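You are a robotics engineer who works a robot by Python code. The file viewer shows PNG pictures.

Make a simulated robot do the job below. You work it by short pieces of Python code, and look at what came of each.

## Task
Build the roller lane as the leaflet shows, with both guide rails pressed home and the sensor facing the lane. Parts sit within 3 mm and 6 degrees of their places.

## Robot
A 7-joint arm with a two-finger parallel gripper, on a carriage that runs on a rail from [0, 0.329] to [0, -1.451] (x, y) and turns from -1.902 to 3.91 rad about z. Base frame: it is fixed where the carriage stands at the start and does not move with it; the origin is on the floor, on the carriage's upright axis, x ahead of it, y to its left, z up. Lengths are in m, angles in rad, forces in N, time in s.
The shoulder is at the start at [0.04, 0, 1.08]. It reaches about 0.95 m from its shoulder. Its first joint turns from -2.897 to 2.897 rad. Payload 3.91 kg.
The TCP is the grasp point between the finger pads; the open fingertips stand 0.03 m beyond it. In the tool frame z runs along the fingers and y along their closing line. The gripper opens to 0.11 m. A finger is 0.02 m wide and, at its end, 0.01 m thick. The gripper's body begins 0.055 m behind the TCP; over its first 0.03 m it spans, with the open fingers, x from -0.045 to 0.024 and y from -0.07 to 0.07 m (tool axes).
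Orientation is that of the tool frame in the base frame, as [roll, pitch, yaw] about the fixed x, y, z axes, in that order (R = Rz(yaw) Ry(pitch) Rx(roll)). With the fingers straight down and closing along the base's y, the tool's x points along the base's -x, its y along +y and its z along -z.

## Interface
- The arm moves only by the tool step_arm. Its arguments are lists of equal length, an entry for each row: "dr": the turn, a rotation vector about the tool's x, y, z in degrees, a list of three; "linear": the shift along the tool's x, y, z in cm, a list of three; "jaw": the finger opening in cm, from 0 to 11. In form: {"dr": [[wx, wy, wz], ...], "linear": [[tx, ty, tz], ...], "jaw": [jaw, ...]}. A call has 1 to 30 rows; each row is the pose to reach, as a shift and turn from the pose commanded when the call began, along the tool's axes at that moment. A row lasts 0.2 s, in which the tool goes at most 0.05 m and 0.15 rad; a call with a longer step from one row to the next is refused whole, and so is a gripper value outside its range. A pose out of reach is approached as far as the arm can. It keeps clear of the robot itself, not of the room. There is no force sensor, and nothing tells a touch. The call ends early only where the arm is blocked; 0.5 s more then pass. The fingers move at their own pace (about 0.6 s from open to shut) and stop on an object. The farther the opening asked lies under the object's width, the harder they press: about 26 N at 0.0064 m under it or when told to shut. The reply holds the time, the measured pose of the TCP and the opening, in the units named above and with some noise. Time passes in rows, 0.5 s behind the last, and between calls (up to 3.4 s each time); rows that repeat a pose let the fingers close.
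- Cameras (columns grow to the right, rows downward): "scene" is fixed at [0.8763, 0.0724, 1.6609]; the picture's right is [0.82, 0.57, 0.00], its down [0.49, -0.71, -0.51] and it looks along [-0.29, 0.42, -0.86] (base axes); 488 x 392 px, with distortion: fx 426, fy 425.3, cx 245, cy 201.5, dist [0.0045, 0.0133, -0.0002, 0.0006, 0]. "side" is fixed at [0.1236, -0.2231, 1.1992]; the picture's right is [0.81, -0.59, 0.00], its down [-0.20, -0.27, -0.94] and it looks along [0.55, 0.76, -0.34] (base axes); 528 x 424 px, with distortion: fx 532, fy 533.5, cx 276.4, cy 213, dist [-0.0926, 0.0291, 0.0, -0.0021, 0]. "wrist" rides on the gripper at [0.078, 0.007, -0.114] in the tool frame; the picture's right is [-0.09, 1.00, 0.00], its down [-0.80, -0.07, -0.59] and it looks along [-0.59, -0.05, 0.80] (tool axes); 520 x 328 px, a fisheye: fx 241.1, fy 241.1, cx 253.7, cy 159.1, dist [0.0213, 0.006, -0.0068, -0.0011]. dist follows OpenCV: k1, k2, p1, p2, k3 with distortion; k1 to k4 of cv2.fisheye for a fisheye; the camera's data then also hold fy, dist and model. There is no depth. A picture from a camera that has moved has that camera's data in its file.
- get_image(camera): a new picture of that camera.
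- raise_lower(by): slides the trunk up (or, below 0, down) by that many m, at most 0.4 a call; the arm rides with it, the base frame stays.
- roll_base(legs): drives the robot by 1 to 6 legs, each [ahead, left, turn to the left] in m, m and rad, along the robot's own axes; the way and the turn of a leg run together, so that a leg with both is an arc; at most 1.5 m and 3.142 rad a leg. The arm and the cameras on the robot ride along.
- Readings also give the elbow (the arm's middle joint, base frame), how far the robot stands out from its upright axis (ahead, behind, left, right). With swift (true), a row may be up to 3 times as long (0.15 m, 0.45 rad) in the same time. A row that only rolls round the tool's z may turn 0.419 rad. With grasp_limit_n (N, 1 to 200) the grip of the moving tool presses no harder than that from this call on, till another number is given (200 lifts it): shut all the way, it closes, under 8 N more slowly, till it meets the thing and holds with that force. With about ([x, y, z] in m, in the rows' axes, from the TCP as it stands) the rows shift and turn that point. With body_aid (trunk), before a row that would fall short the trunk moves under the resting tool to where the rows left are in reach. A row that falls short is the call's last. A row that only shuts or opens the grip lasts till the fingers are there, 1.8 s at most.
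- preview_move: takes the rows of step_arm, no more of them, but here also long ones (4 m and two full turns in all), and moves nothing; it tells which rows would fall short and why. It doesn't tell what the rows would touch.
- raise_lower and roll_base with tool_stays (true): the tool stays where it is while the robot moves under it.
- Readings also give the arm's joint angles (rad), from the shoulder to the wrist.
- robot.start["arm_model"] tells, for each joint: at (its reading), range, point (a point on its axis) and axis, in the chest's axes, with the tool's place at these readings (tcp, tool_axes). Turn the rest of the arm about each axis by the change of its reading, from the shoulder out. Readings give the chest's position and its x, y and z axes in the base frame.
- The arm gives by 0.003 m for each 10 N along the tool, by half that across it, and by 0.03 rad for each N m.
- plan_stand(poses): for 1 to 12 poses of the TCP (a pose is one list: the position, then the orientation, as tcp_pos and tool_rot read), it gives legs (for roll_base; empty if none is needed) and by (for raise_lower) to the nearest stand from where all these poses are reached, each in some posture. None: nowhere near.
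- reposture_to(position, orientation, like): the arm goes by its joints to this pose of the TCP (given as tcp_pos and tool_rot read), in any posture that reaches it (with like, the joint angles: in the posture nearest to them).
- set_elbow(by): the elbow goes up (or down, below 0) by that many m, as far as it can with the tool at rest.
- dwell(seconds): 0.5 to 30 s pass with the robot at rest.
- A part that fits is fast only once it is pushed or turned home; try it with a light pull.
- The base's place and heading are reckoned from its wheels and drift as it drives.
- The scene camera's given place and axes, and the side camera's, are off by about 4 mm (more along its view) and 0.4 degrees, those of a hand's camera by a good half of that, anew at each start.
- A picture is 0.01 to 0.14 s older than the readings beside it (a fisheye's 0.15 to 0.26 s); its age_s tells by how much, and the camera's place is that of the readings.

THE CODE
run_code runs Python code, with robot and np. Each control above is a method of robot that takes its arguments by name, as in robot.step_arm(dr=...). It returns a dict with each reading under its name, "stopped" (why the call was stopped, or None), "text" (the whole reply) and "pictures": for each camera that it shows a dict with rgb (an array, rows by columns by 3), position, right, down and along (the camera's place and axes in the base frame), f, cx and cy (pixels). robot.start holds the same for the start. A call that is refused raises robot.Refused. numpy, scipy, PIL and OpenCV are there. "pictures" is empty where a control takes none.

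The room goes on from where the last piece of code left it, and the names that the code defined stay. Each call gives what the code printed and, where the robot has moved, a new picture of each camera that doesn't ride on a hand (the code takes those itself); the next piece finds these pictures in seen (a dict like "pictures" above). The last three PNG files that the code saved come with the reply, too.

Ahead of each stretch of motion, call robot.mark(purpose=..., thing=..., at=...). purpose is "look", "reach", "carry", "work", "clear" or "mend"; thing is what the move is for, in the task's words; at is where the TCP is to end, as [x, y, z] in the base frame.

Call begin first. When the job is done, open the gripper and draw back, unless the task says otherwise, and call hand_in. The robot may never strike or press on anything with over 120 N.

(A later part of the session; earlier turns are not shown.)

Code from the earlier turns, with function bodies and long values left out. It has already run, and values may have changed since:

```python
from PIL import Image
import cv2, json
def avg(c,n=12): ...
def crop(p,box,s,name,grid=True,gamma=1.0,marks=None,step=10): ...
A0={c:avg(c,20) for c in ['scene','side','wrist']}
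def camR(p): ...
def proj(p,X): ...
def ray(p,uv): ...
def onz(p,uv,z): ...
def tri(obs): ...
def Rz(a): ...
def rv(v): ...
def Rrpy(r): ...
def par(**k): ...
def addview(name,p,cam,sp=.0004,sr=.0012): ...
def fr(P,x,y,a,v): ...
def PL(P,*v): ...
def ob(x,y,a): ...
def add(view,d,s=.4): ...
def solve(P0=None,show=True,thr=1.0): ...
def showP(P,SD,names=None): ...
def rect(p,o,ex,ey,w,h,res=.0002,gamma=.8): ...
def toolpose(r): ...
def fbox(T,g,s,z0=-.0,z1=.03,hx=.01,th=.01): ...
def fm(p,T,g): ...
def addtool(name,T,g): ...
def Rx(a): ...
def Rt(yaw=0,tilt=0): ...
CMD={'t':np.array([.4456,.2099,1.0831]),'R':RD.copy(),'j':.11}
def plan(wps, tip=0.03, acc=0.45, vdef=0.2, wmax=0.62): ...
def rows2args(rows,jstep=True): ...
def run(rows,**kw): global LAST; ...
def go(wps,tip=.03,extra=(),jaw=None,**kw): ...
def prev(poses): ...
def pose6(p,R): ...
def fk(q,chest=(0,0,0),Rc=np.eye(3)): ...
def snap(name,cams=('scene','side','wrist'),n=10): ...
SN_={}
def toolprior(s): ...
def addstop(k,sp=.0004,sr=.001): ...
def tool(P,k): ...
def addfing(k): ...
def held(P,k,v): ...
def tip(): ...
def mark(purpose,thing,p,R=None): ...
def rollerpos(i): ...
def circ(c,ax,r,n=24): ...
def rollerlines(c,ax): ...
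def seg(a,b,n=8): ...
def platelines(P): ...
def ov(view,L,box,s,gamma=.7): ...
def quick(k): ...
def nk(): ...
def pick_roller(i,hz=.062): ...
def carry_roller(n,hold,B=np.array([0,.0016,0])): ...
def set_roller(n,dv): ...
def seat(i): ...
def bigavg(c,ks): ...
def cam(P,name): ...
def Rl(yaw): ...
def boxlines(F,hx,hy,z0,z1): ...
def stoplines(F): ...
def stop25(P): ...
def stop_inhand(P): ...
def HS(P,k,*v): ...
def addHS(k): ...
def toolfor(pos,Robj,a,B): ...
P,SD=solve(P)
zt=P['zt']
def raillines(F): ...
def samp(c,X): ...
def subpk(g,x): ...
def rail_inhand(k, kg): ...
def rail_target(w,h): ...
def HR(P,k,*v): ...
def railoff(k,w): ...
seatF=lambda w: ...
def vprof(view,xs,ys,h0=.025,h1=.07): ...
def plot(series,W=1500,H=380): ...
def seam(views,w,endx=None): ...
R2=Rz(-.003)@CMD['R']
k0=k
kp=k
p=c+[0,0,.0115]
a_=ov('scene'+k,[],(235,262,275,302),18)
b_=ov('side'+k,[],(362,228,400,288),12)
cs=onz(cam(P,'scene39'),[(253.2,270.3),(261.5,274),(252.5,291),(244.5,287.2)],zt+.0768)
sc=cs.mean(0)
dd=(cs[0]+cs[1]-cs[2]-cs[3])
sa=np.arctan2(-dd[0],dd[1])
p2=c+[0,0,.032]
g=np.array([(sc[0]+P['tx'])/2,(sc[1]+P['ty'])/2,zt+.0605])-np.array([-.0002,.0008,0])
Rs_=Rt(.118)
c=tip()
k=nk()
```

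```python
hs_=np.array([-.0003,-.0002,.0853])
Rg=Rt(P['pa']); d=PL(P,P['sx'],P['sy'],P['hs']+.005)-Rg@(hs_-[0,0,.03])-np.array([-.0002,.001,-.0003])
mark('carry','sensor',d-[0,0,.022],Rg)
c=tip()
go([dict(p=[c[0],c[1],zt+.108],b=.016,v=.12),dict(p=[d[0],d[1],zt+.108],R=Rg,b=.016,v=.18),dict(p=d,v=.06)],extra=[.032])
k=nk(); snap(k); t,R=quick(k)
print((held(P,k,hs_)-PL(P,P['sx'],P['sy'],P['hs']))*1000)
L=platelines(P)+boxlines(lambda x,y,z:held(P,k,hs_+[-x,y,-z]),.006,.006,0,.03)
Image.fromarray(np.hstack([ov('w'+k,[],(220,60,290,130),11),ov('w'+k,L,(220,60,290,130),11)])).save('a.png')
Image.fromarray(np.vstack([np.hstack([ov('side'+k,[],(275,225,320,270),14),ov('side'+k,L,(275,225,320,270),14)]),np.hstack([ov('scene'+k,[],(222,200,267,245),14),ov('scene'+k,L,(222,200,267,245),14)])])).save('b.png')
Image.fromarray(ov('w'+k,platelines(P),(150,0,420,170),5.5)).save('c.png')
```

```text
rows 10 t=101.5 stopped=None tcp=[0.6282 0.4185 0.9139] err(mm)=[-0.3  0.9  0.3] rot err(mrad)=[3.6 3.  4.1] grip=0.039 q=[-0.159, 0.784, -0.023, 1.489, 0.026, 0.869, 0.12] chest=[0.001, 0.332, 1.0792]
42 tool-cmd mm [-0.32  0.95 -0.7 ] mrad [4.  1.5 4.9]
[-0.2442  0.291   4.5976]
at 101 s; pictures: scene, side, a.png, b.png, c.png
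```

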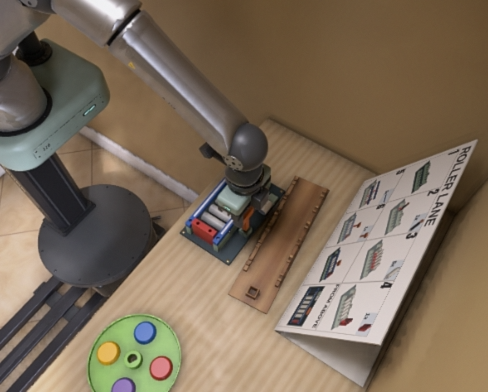

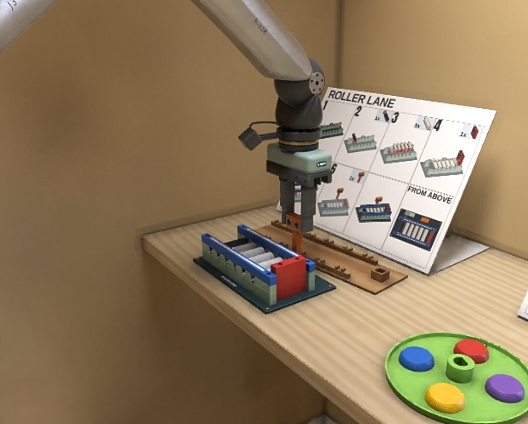

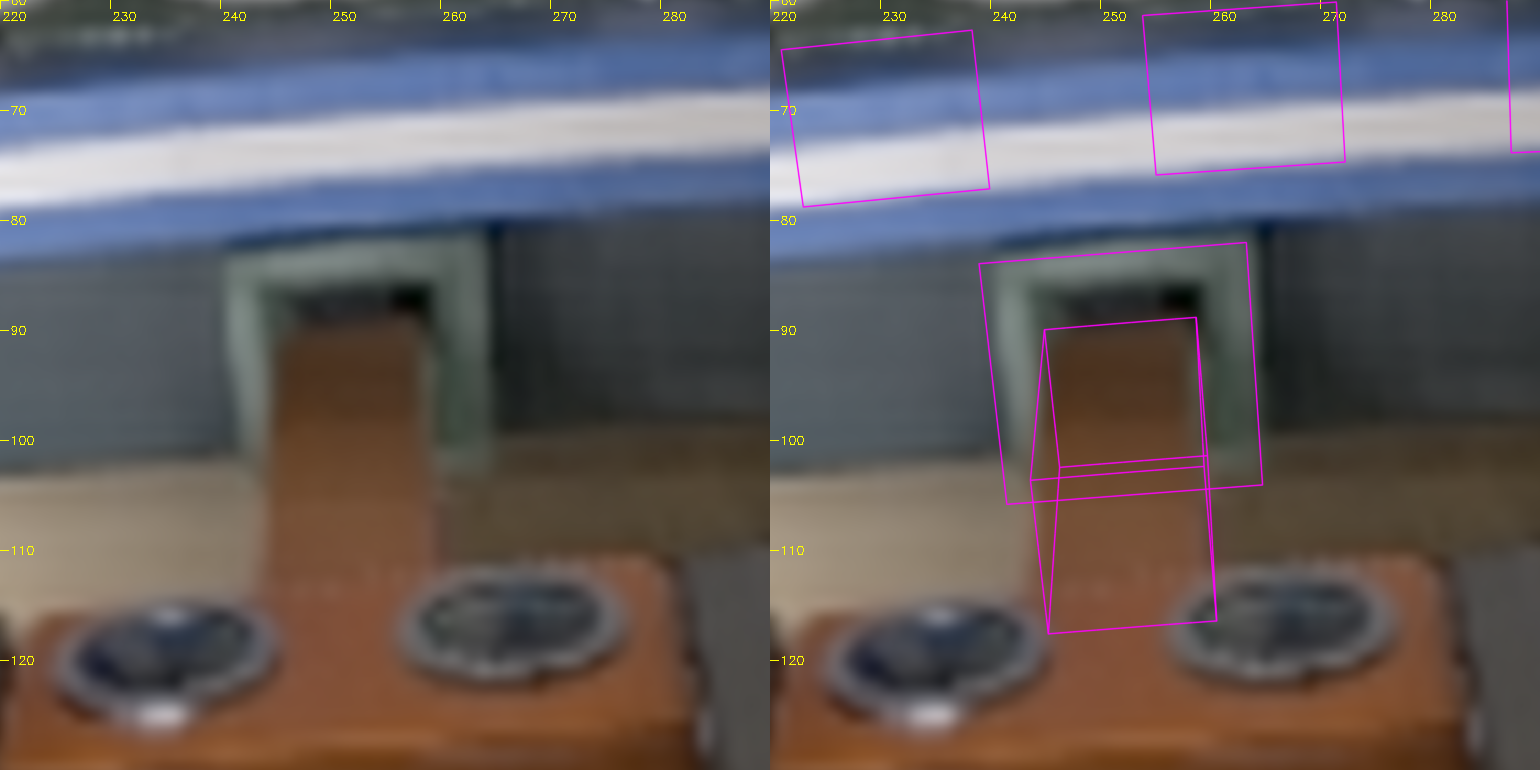

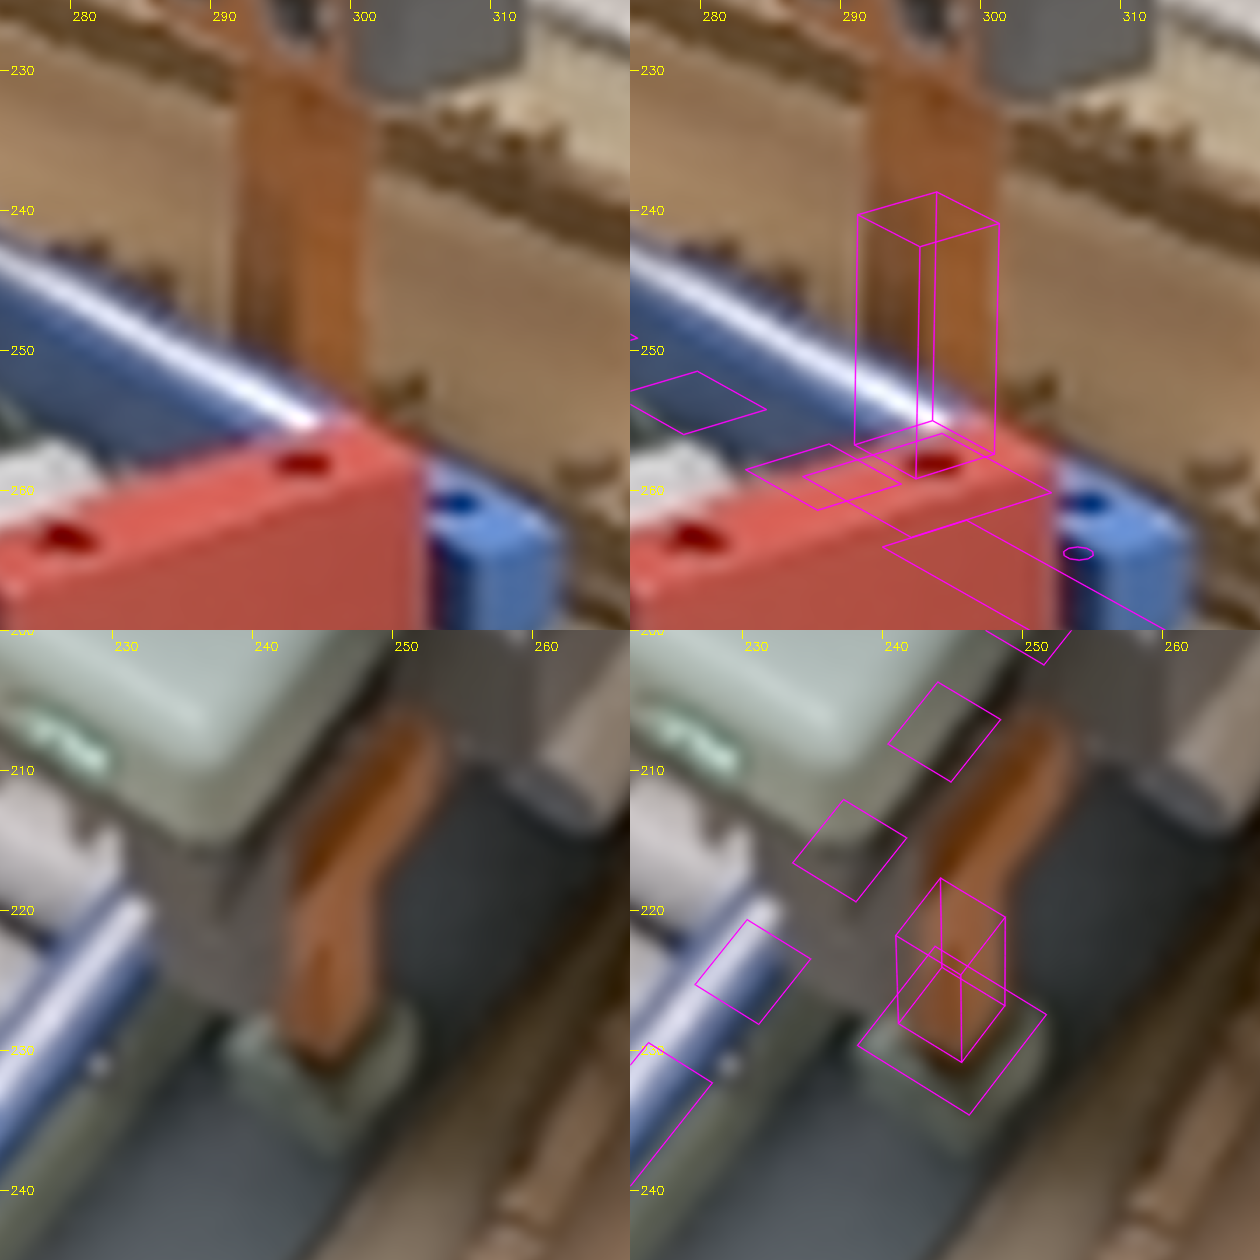

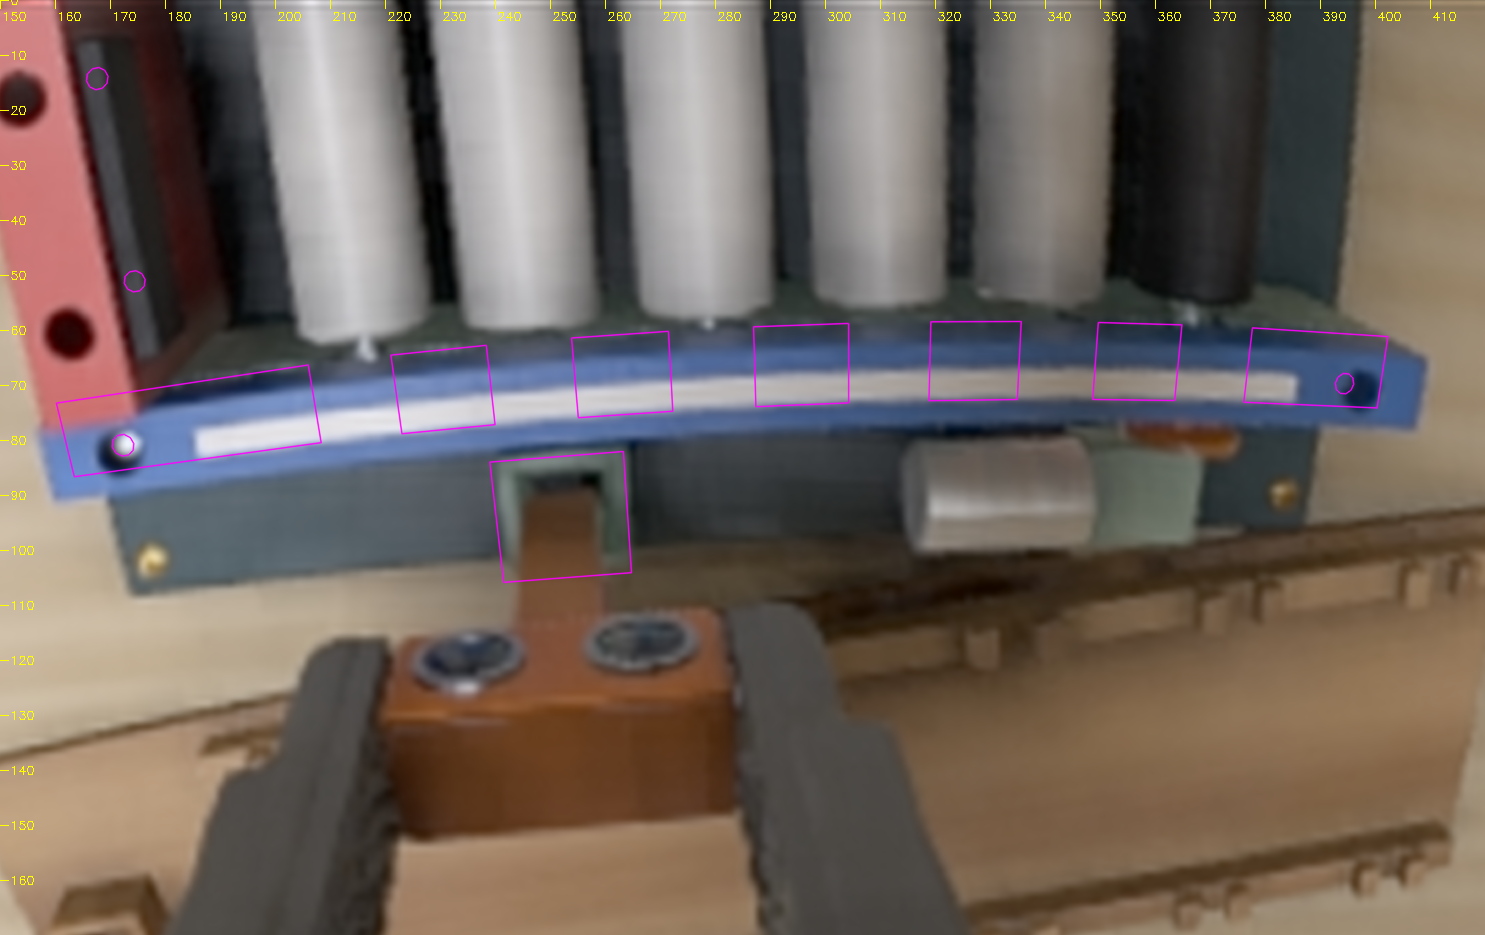

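```python
c=tip(); R2=Rz(-.004)@CMD['R']; dv=np.array([-.0002,.0008,0])
mark('carry','sensor',c+dv+[0,0,-.0225])
go([dict(p=c+dv+[0,0,-.003],R=R2,v=.03,b=.001),dict(p=c+dv+[0,0,-.0248],v=.028)])
k=nk(); snap(k); t,R=quick(k)
print((held(P,k,hs_)-PL(P,P['sx'],P['sy'],P['hp']))*1000)
Image.fromarray(np.hstack([ov('w'+k,[],(210,70,300,160),8),ov('side'+k,[],(270,210,330,270),12)])).save('a.png')
```

```text
rows 5 t=102.7 stopped=None tcp=[0.6268 0.4187 0.8911] err(mm)=[-1.5  0.3  2.3] rot err(mrad)=[ 3.6 -0.  -0.1] grip=0.039 q=[-0.162, 0.82, -0.026, 1.494, 0.03, 0.827, 0.131] chest=[-0.001, 0.3309, 1.0808]
43 tool-cmd mm [-1.    0.26  2.21] mrad [ 3.7 -0.5 -0.8]
[-0.9633  0.3701  0.3868]
at 103 s; pictures: scene, side, a.png
```

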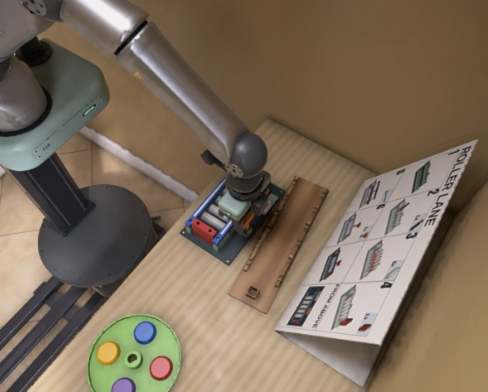

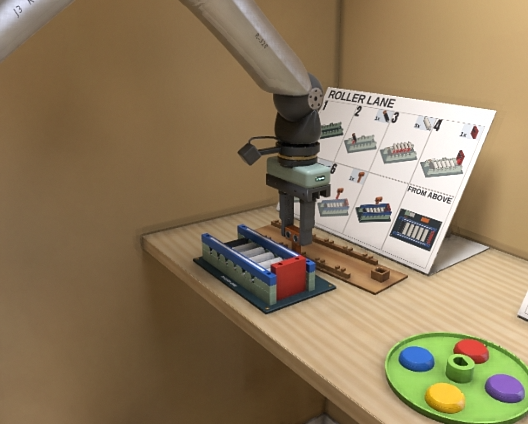

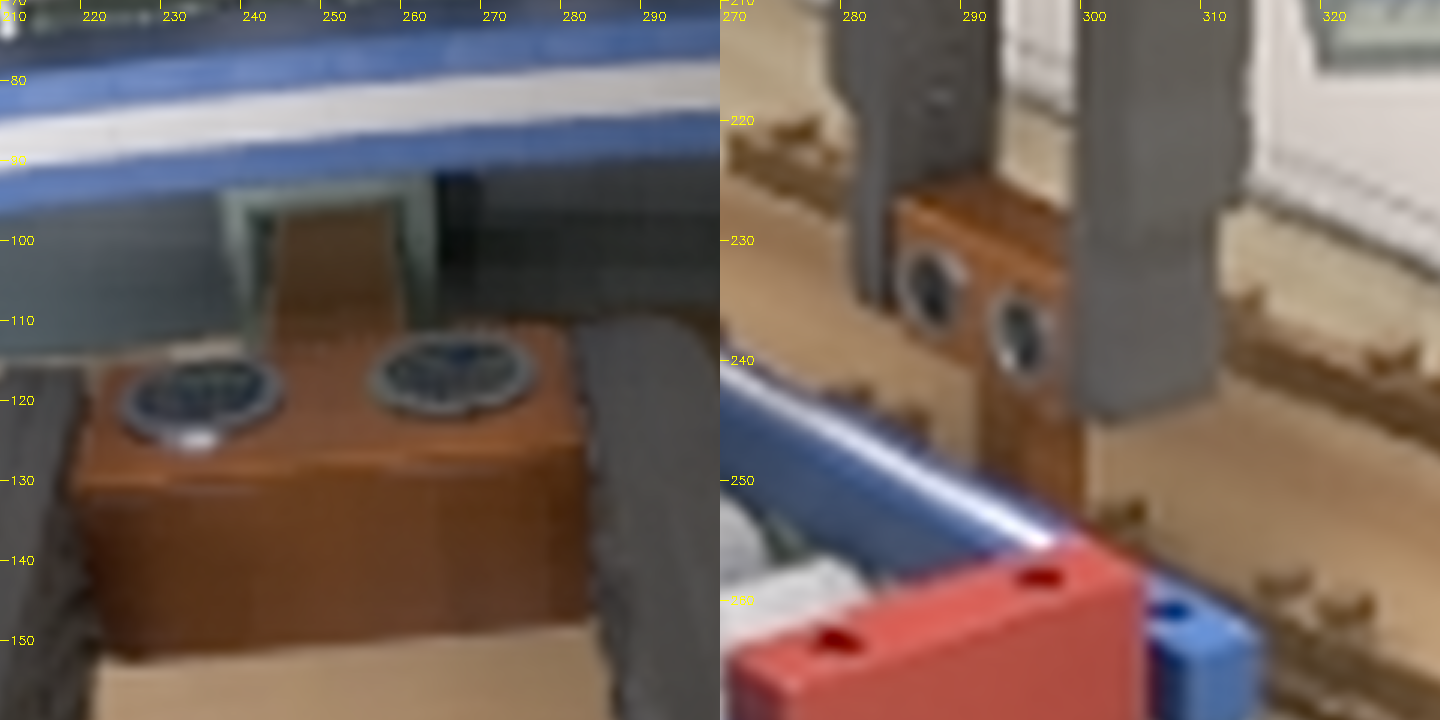

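```python
c=tip(); pe=np.array([.53,.43,zt+.225])
mark('clear','sensor',pe)
CMD['j']=.056
rows=[(CMD['t']+[0,0,.002],CMD['R'],.056)]+plan([dict(p=c+[0,0,.075],j=.066,v=.14,b=.03),dict(p=pe,j=.09)])
run(rows)
k=nk(); snap(k,n=16); quick(k); KF=k
sens=lambda x,y,z:PL(P,P['sx']+x,P['sy']+y,z)
L=raillines(seatF(1))+raillines(seatF(-1))+stoplines(lambda *v:PL(P,v[0],v[1]+P['qy'],v[2]+P['hp']))+boxlines(sens,P['nw'],P['nl'],P['nh']-P['nhh'],P['nh'])+[l for i in range(1,7) for l in rollerlines(seat(i),[1,0,0])[:2]]
Image.fromarray(np.vstack([ov('w'+k,[],(180,30,350,135),9),ov('w'+k,L,(180,30,350,135),9)])).save('a.png')
Image.fromarray(np.hstack([ov('side'+k,[],(190,210,340,320),5.3),ov('side'+k,L,(190,210,340,320),5.3)])).save('b.png')
Image.fromarray(np.hstack([ov('scene'+k,[],(172,150,292,270),6.6),ov('scene'+k,L,(172,150,292,270),6.6)])).save('c.png')
```

```text
rows 10 t=105.1 stopped=None tcp=[0.5295 0.4308 1.0536] err(mm)=[-0.5  0.8 -1. ] rot err(mrad)=[-4.6  0.  -0.1] grip=0.0897 q=[-0.22, 0.377, -0.028, 1.759, 0.007, 1.007, 0.197] chest=[-0.0006, 0.331, 1.0806]
44 tool-cmd mm [-0.89  0.1  -1.48] mrad [-3.7  0.3 -1.7]
at 105 s; pictures: scene, side, a.png, b.png, c.png
```

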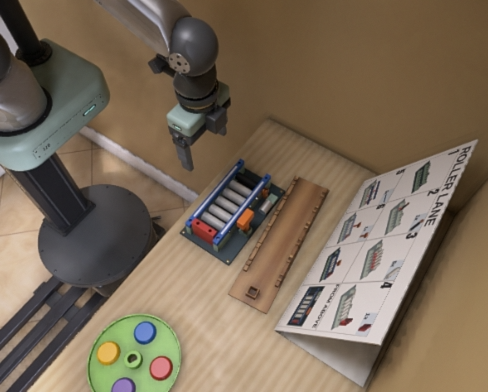

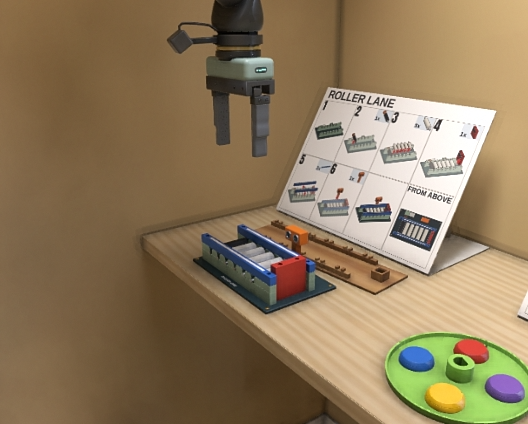

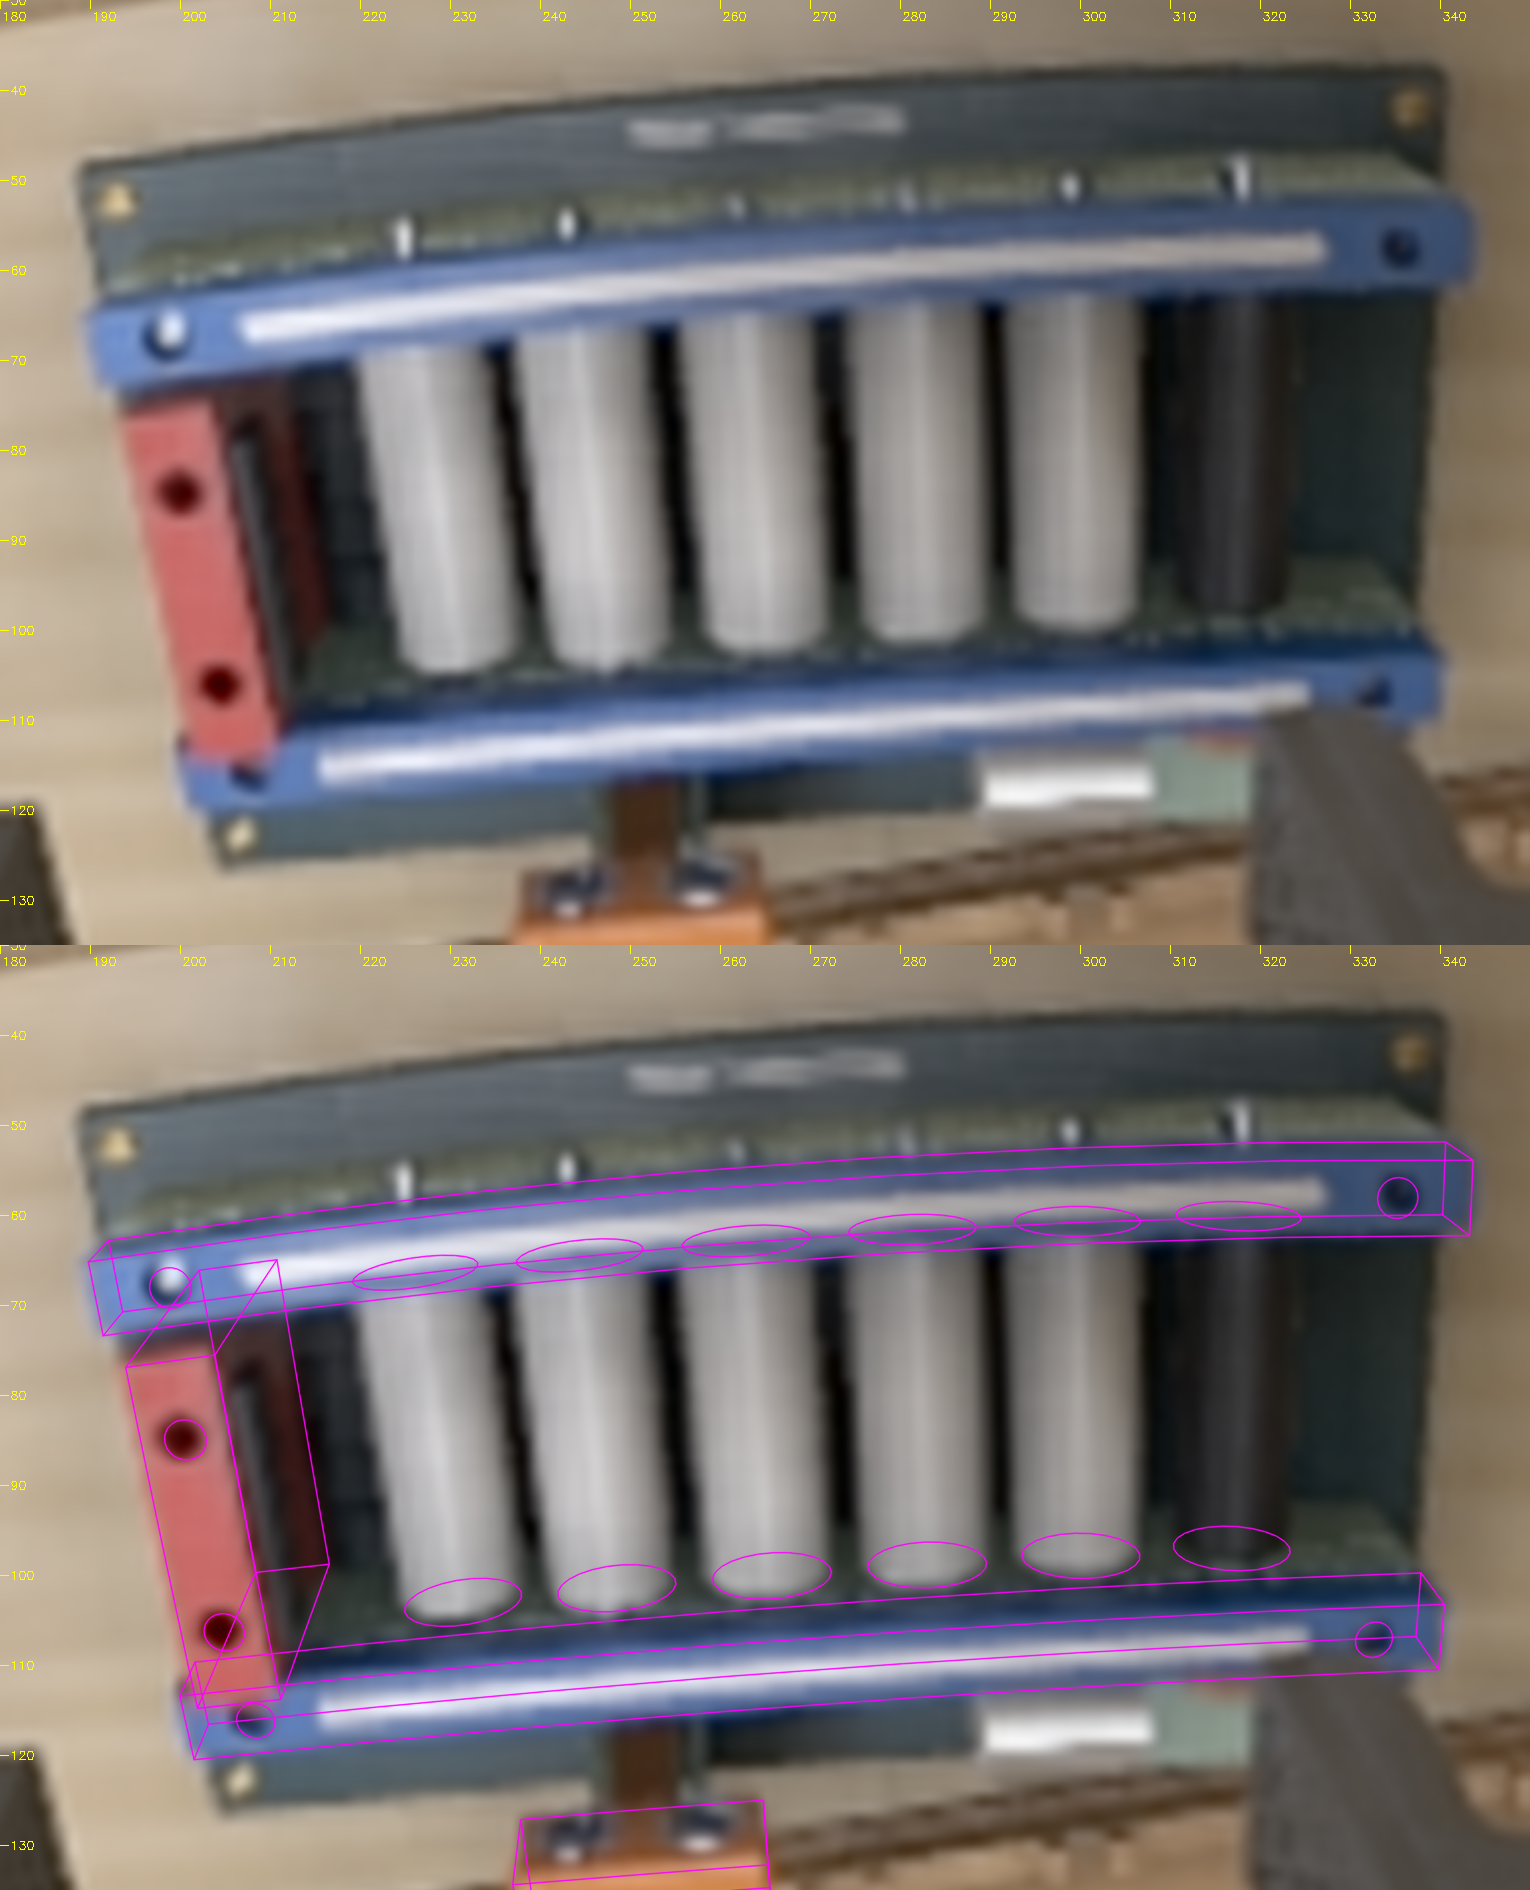

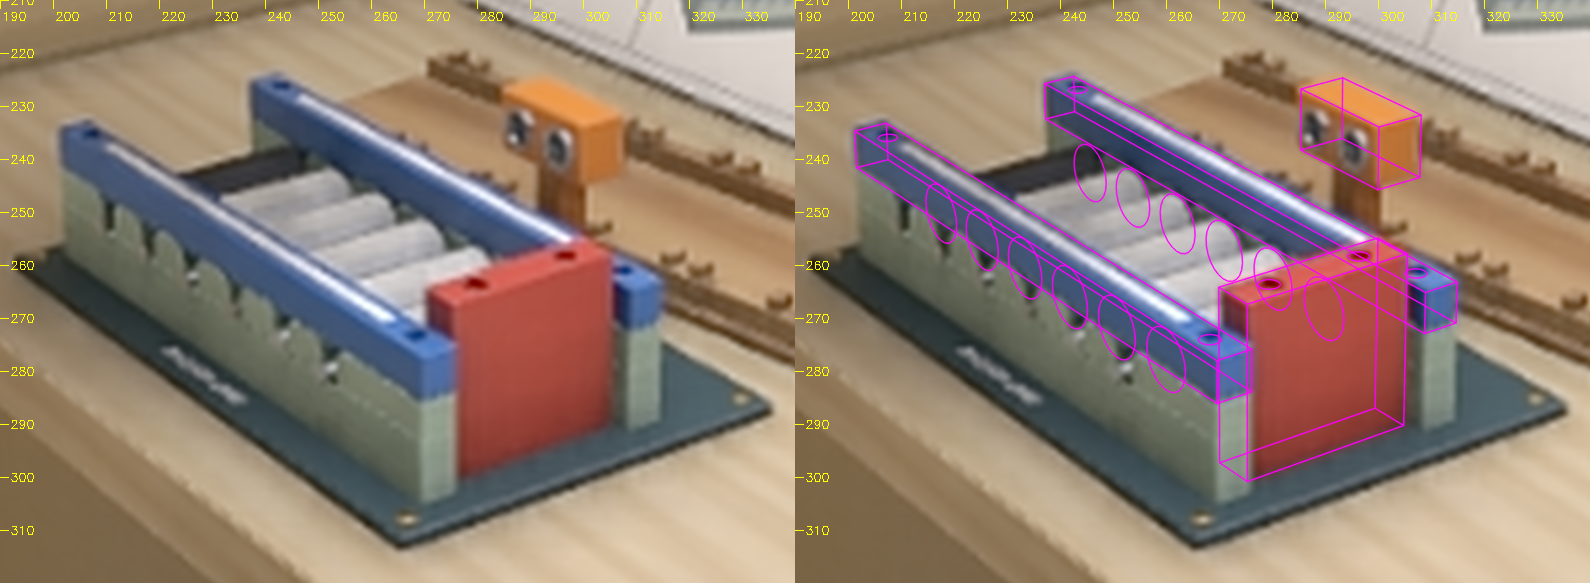

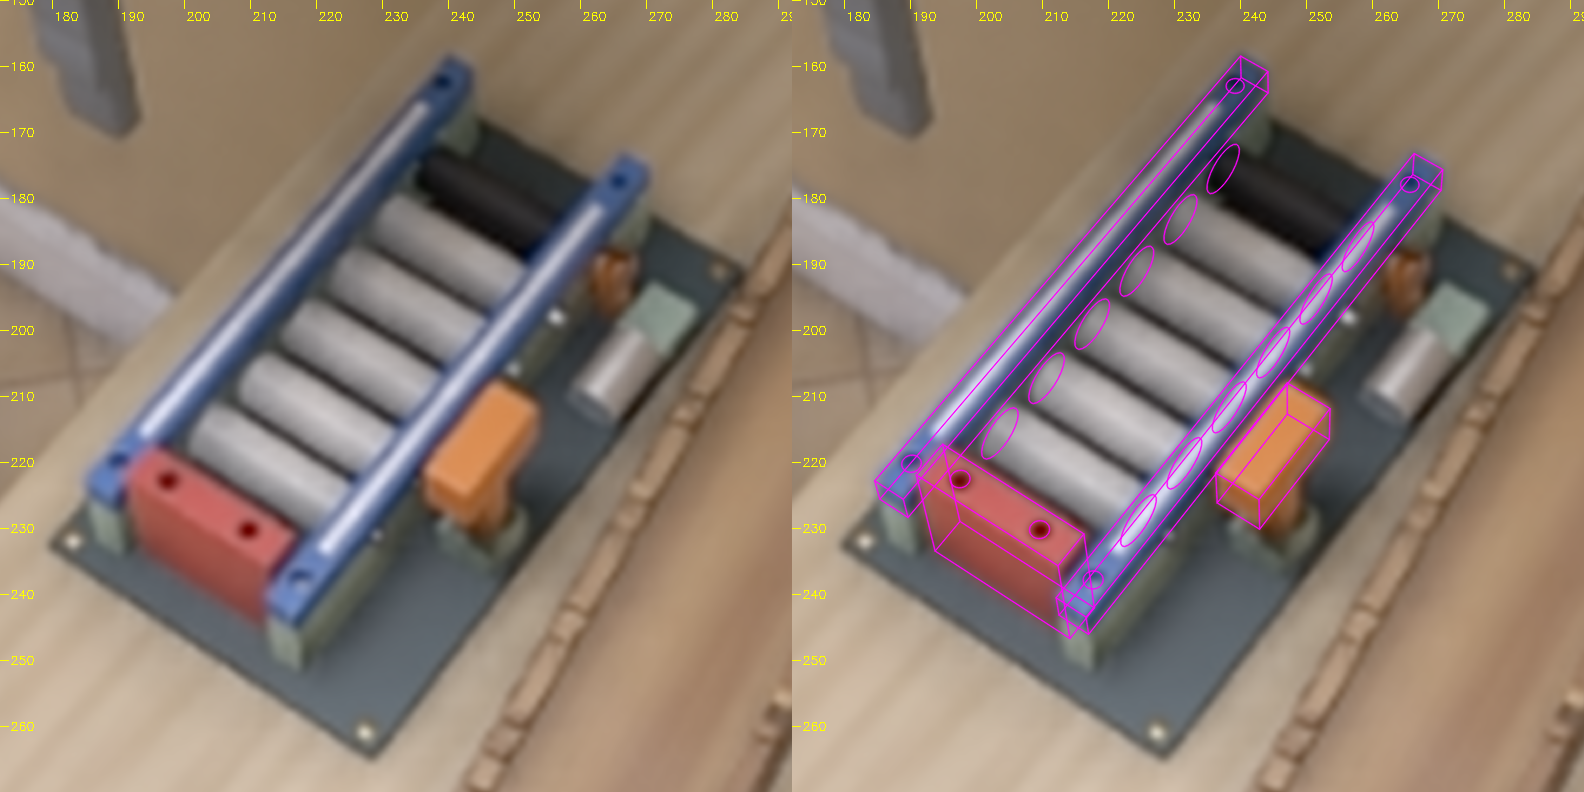

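```python
for nm,c,b in[('tray end','scene',(222,280,272,318)),('dish','scene',(85,312,185,390)),('leaflet','scene',(330,180,440,330)),('plate corner','side',(255,298,285,318))]:
    x0,y0,x1,y1=b; A=A0[c]['f32'][y0:y1,x0:x1].mean(2).astype(np.float32); B_=SN_[KF]['pics'][c]['f32'][y0:y1,x0:x1].mean(2).astype(np.float32)
    M=np.eye(2,3,dtype=np.float32); cc,M=cv2.findTransformECC(A,B_,M,cv2.MOTION_TRANSLATION,(3,100,1e-5),None,1); print(nm,np.round(M[:,2],2),round(cc,3))
```

```text
tray end [-0.26  0.3 ] 0.748
dish [-0.03 -0.02] 0.995
leaflet [ 0.01 -0.  ] 0.999
plate corner [ 0.02 -0.03] 0.998
at 105 s; pictures: none, as the robot has not moved
```

Request:
hand_in()

```text
Handed in.
```

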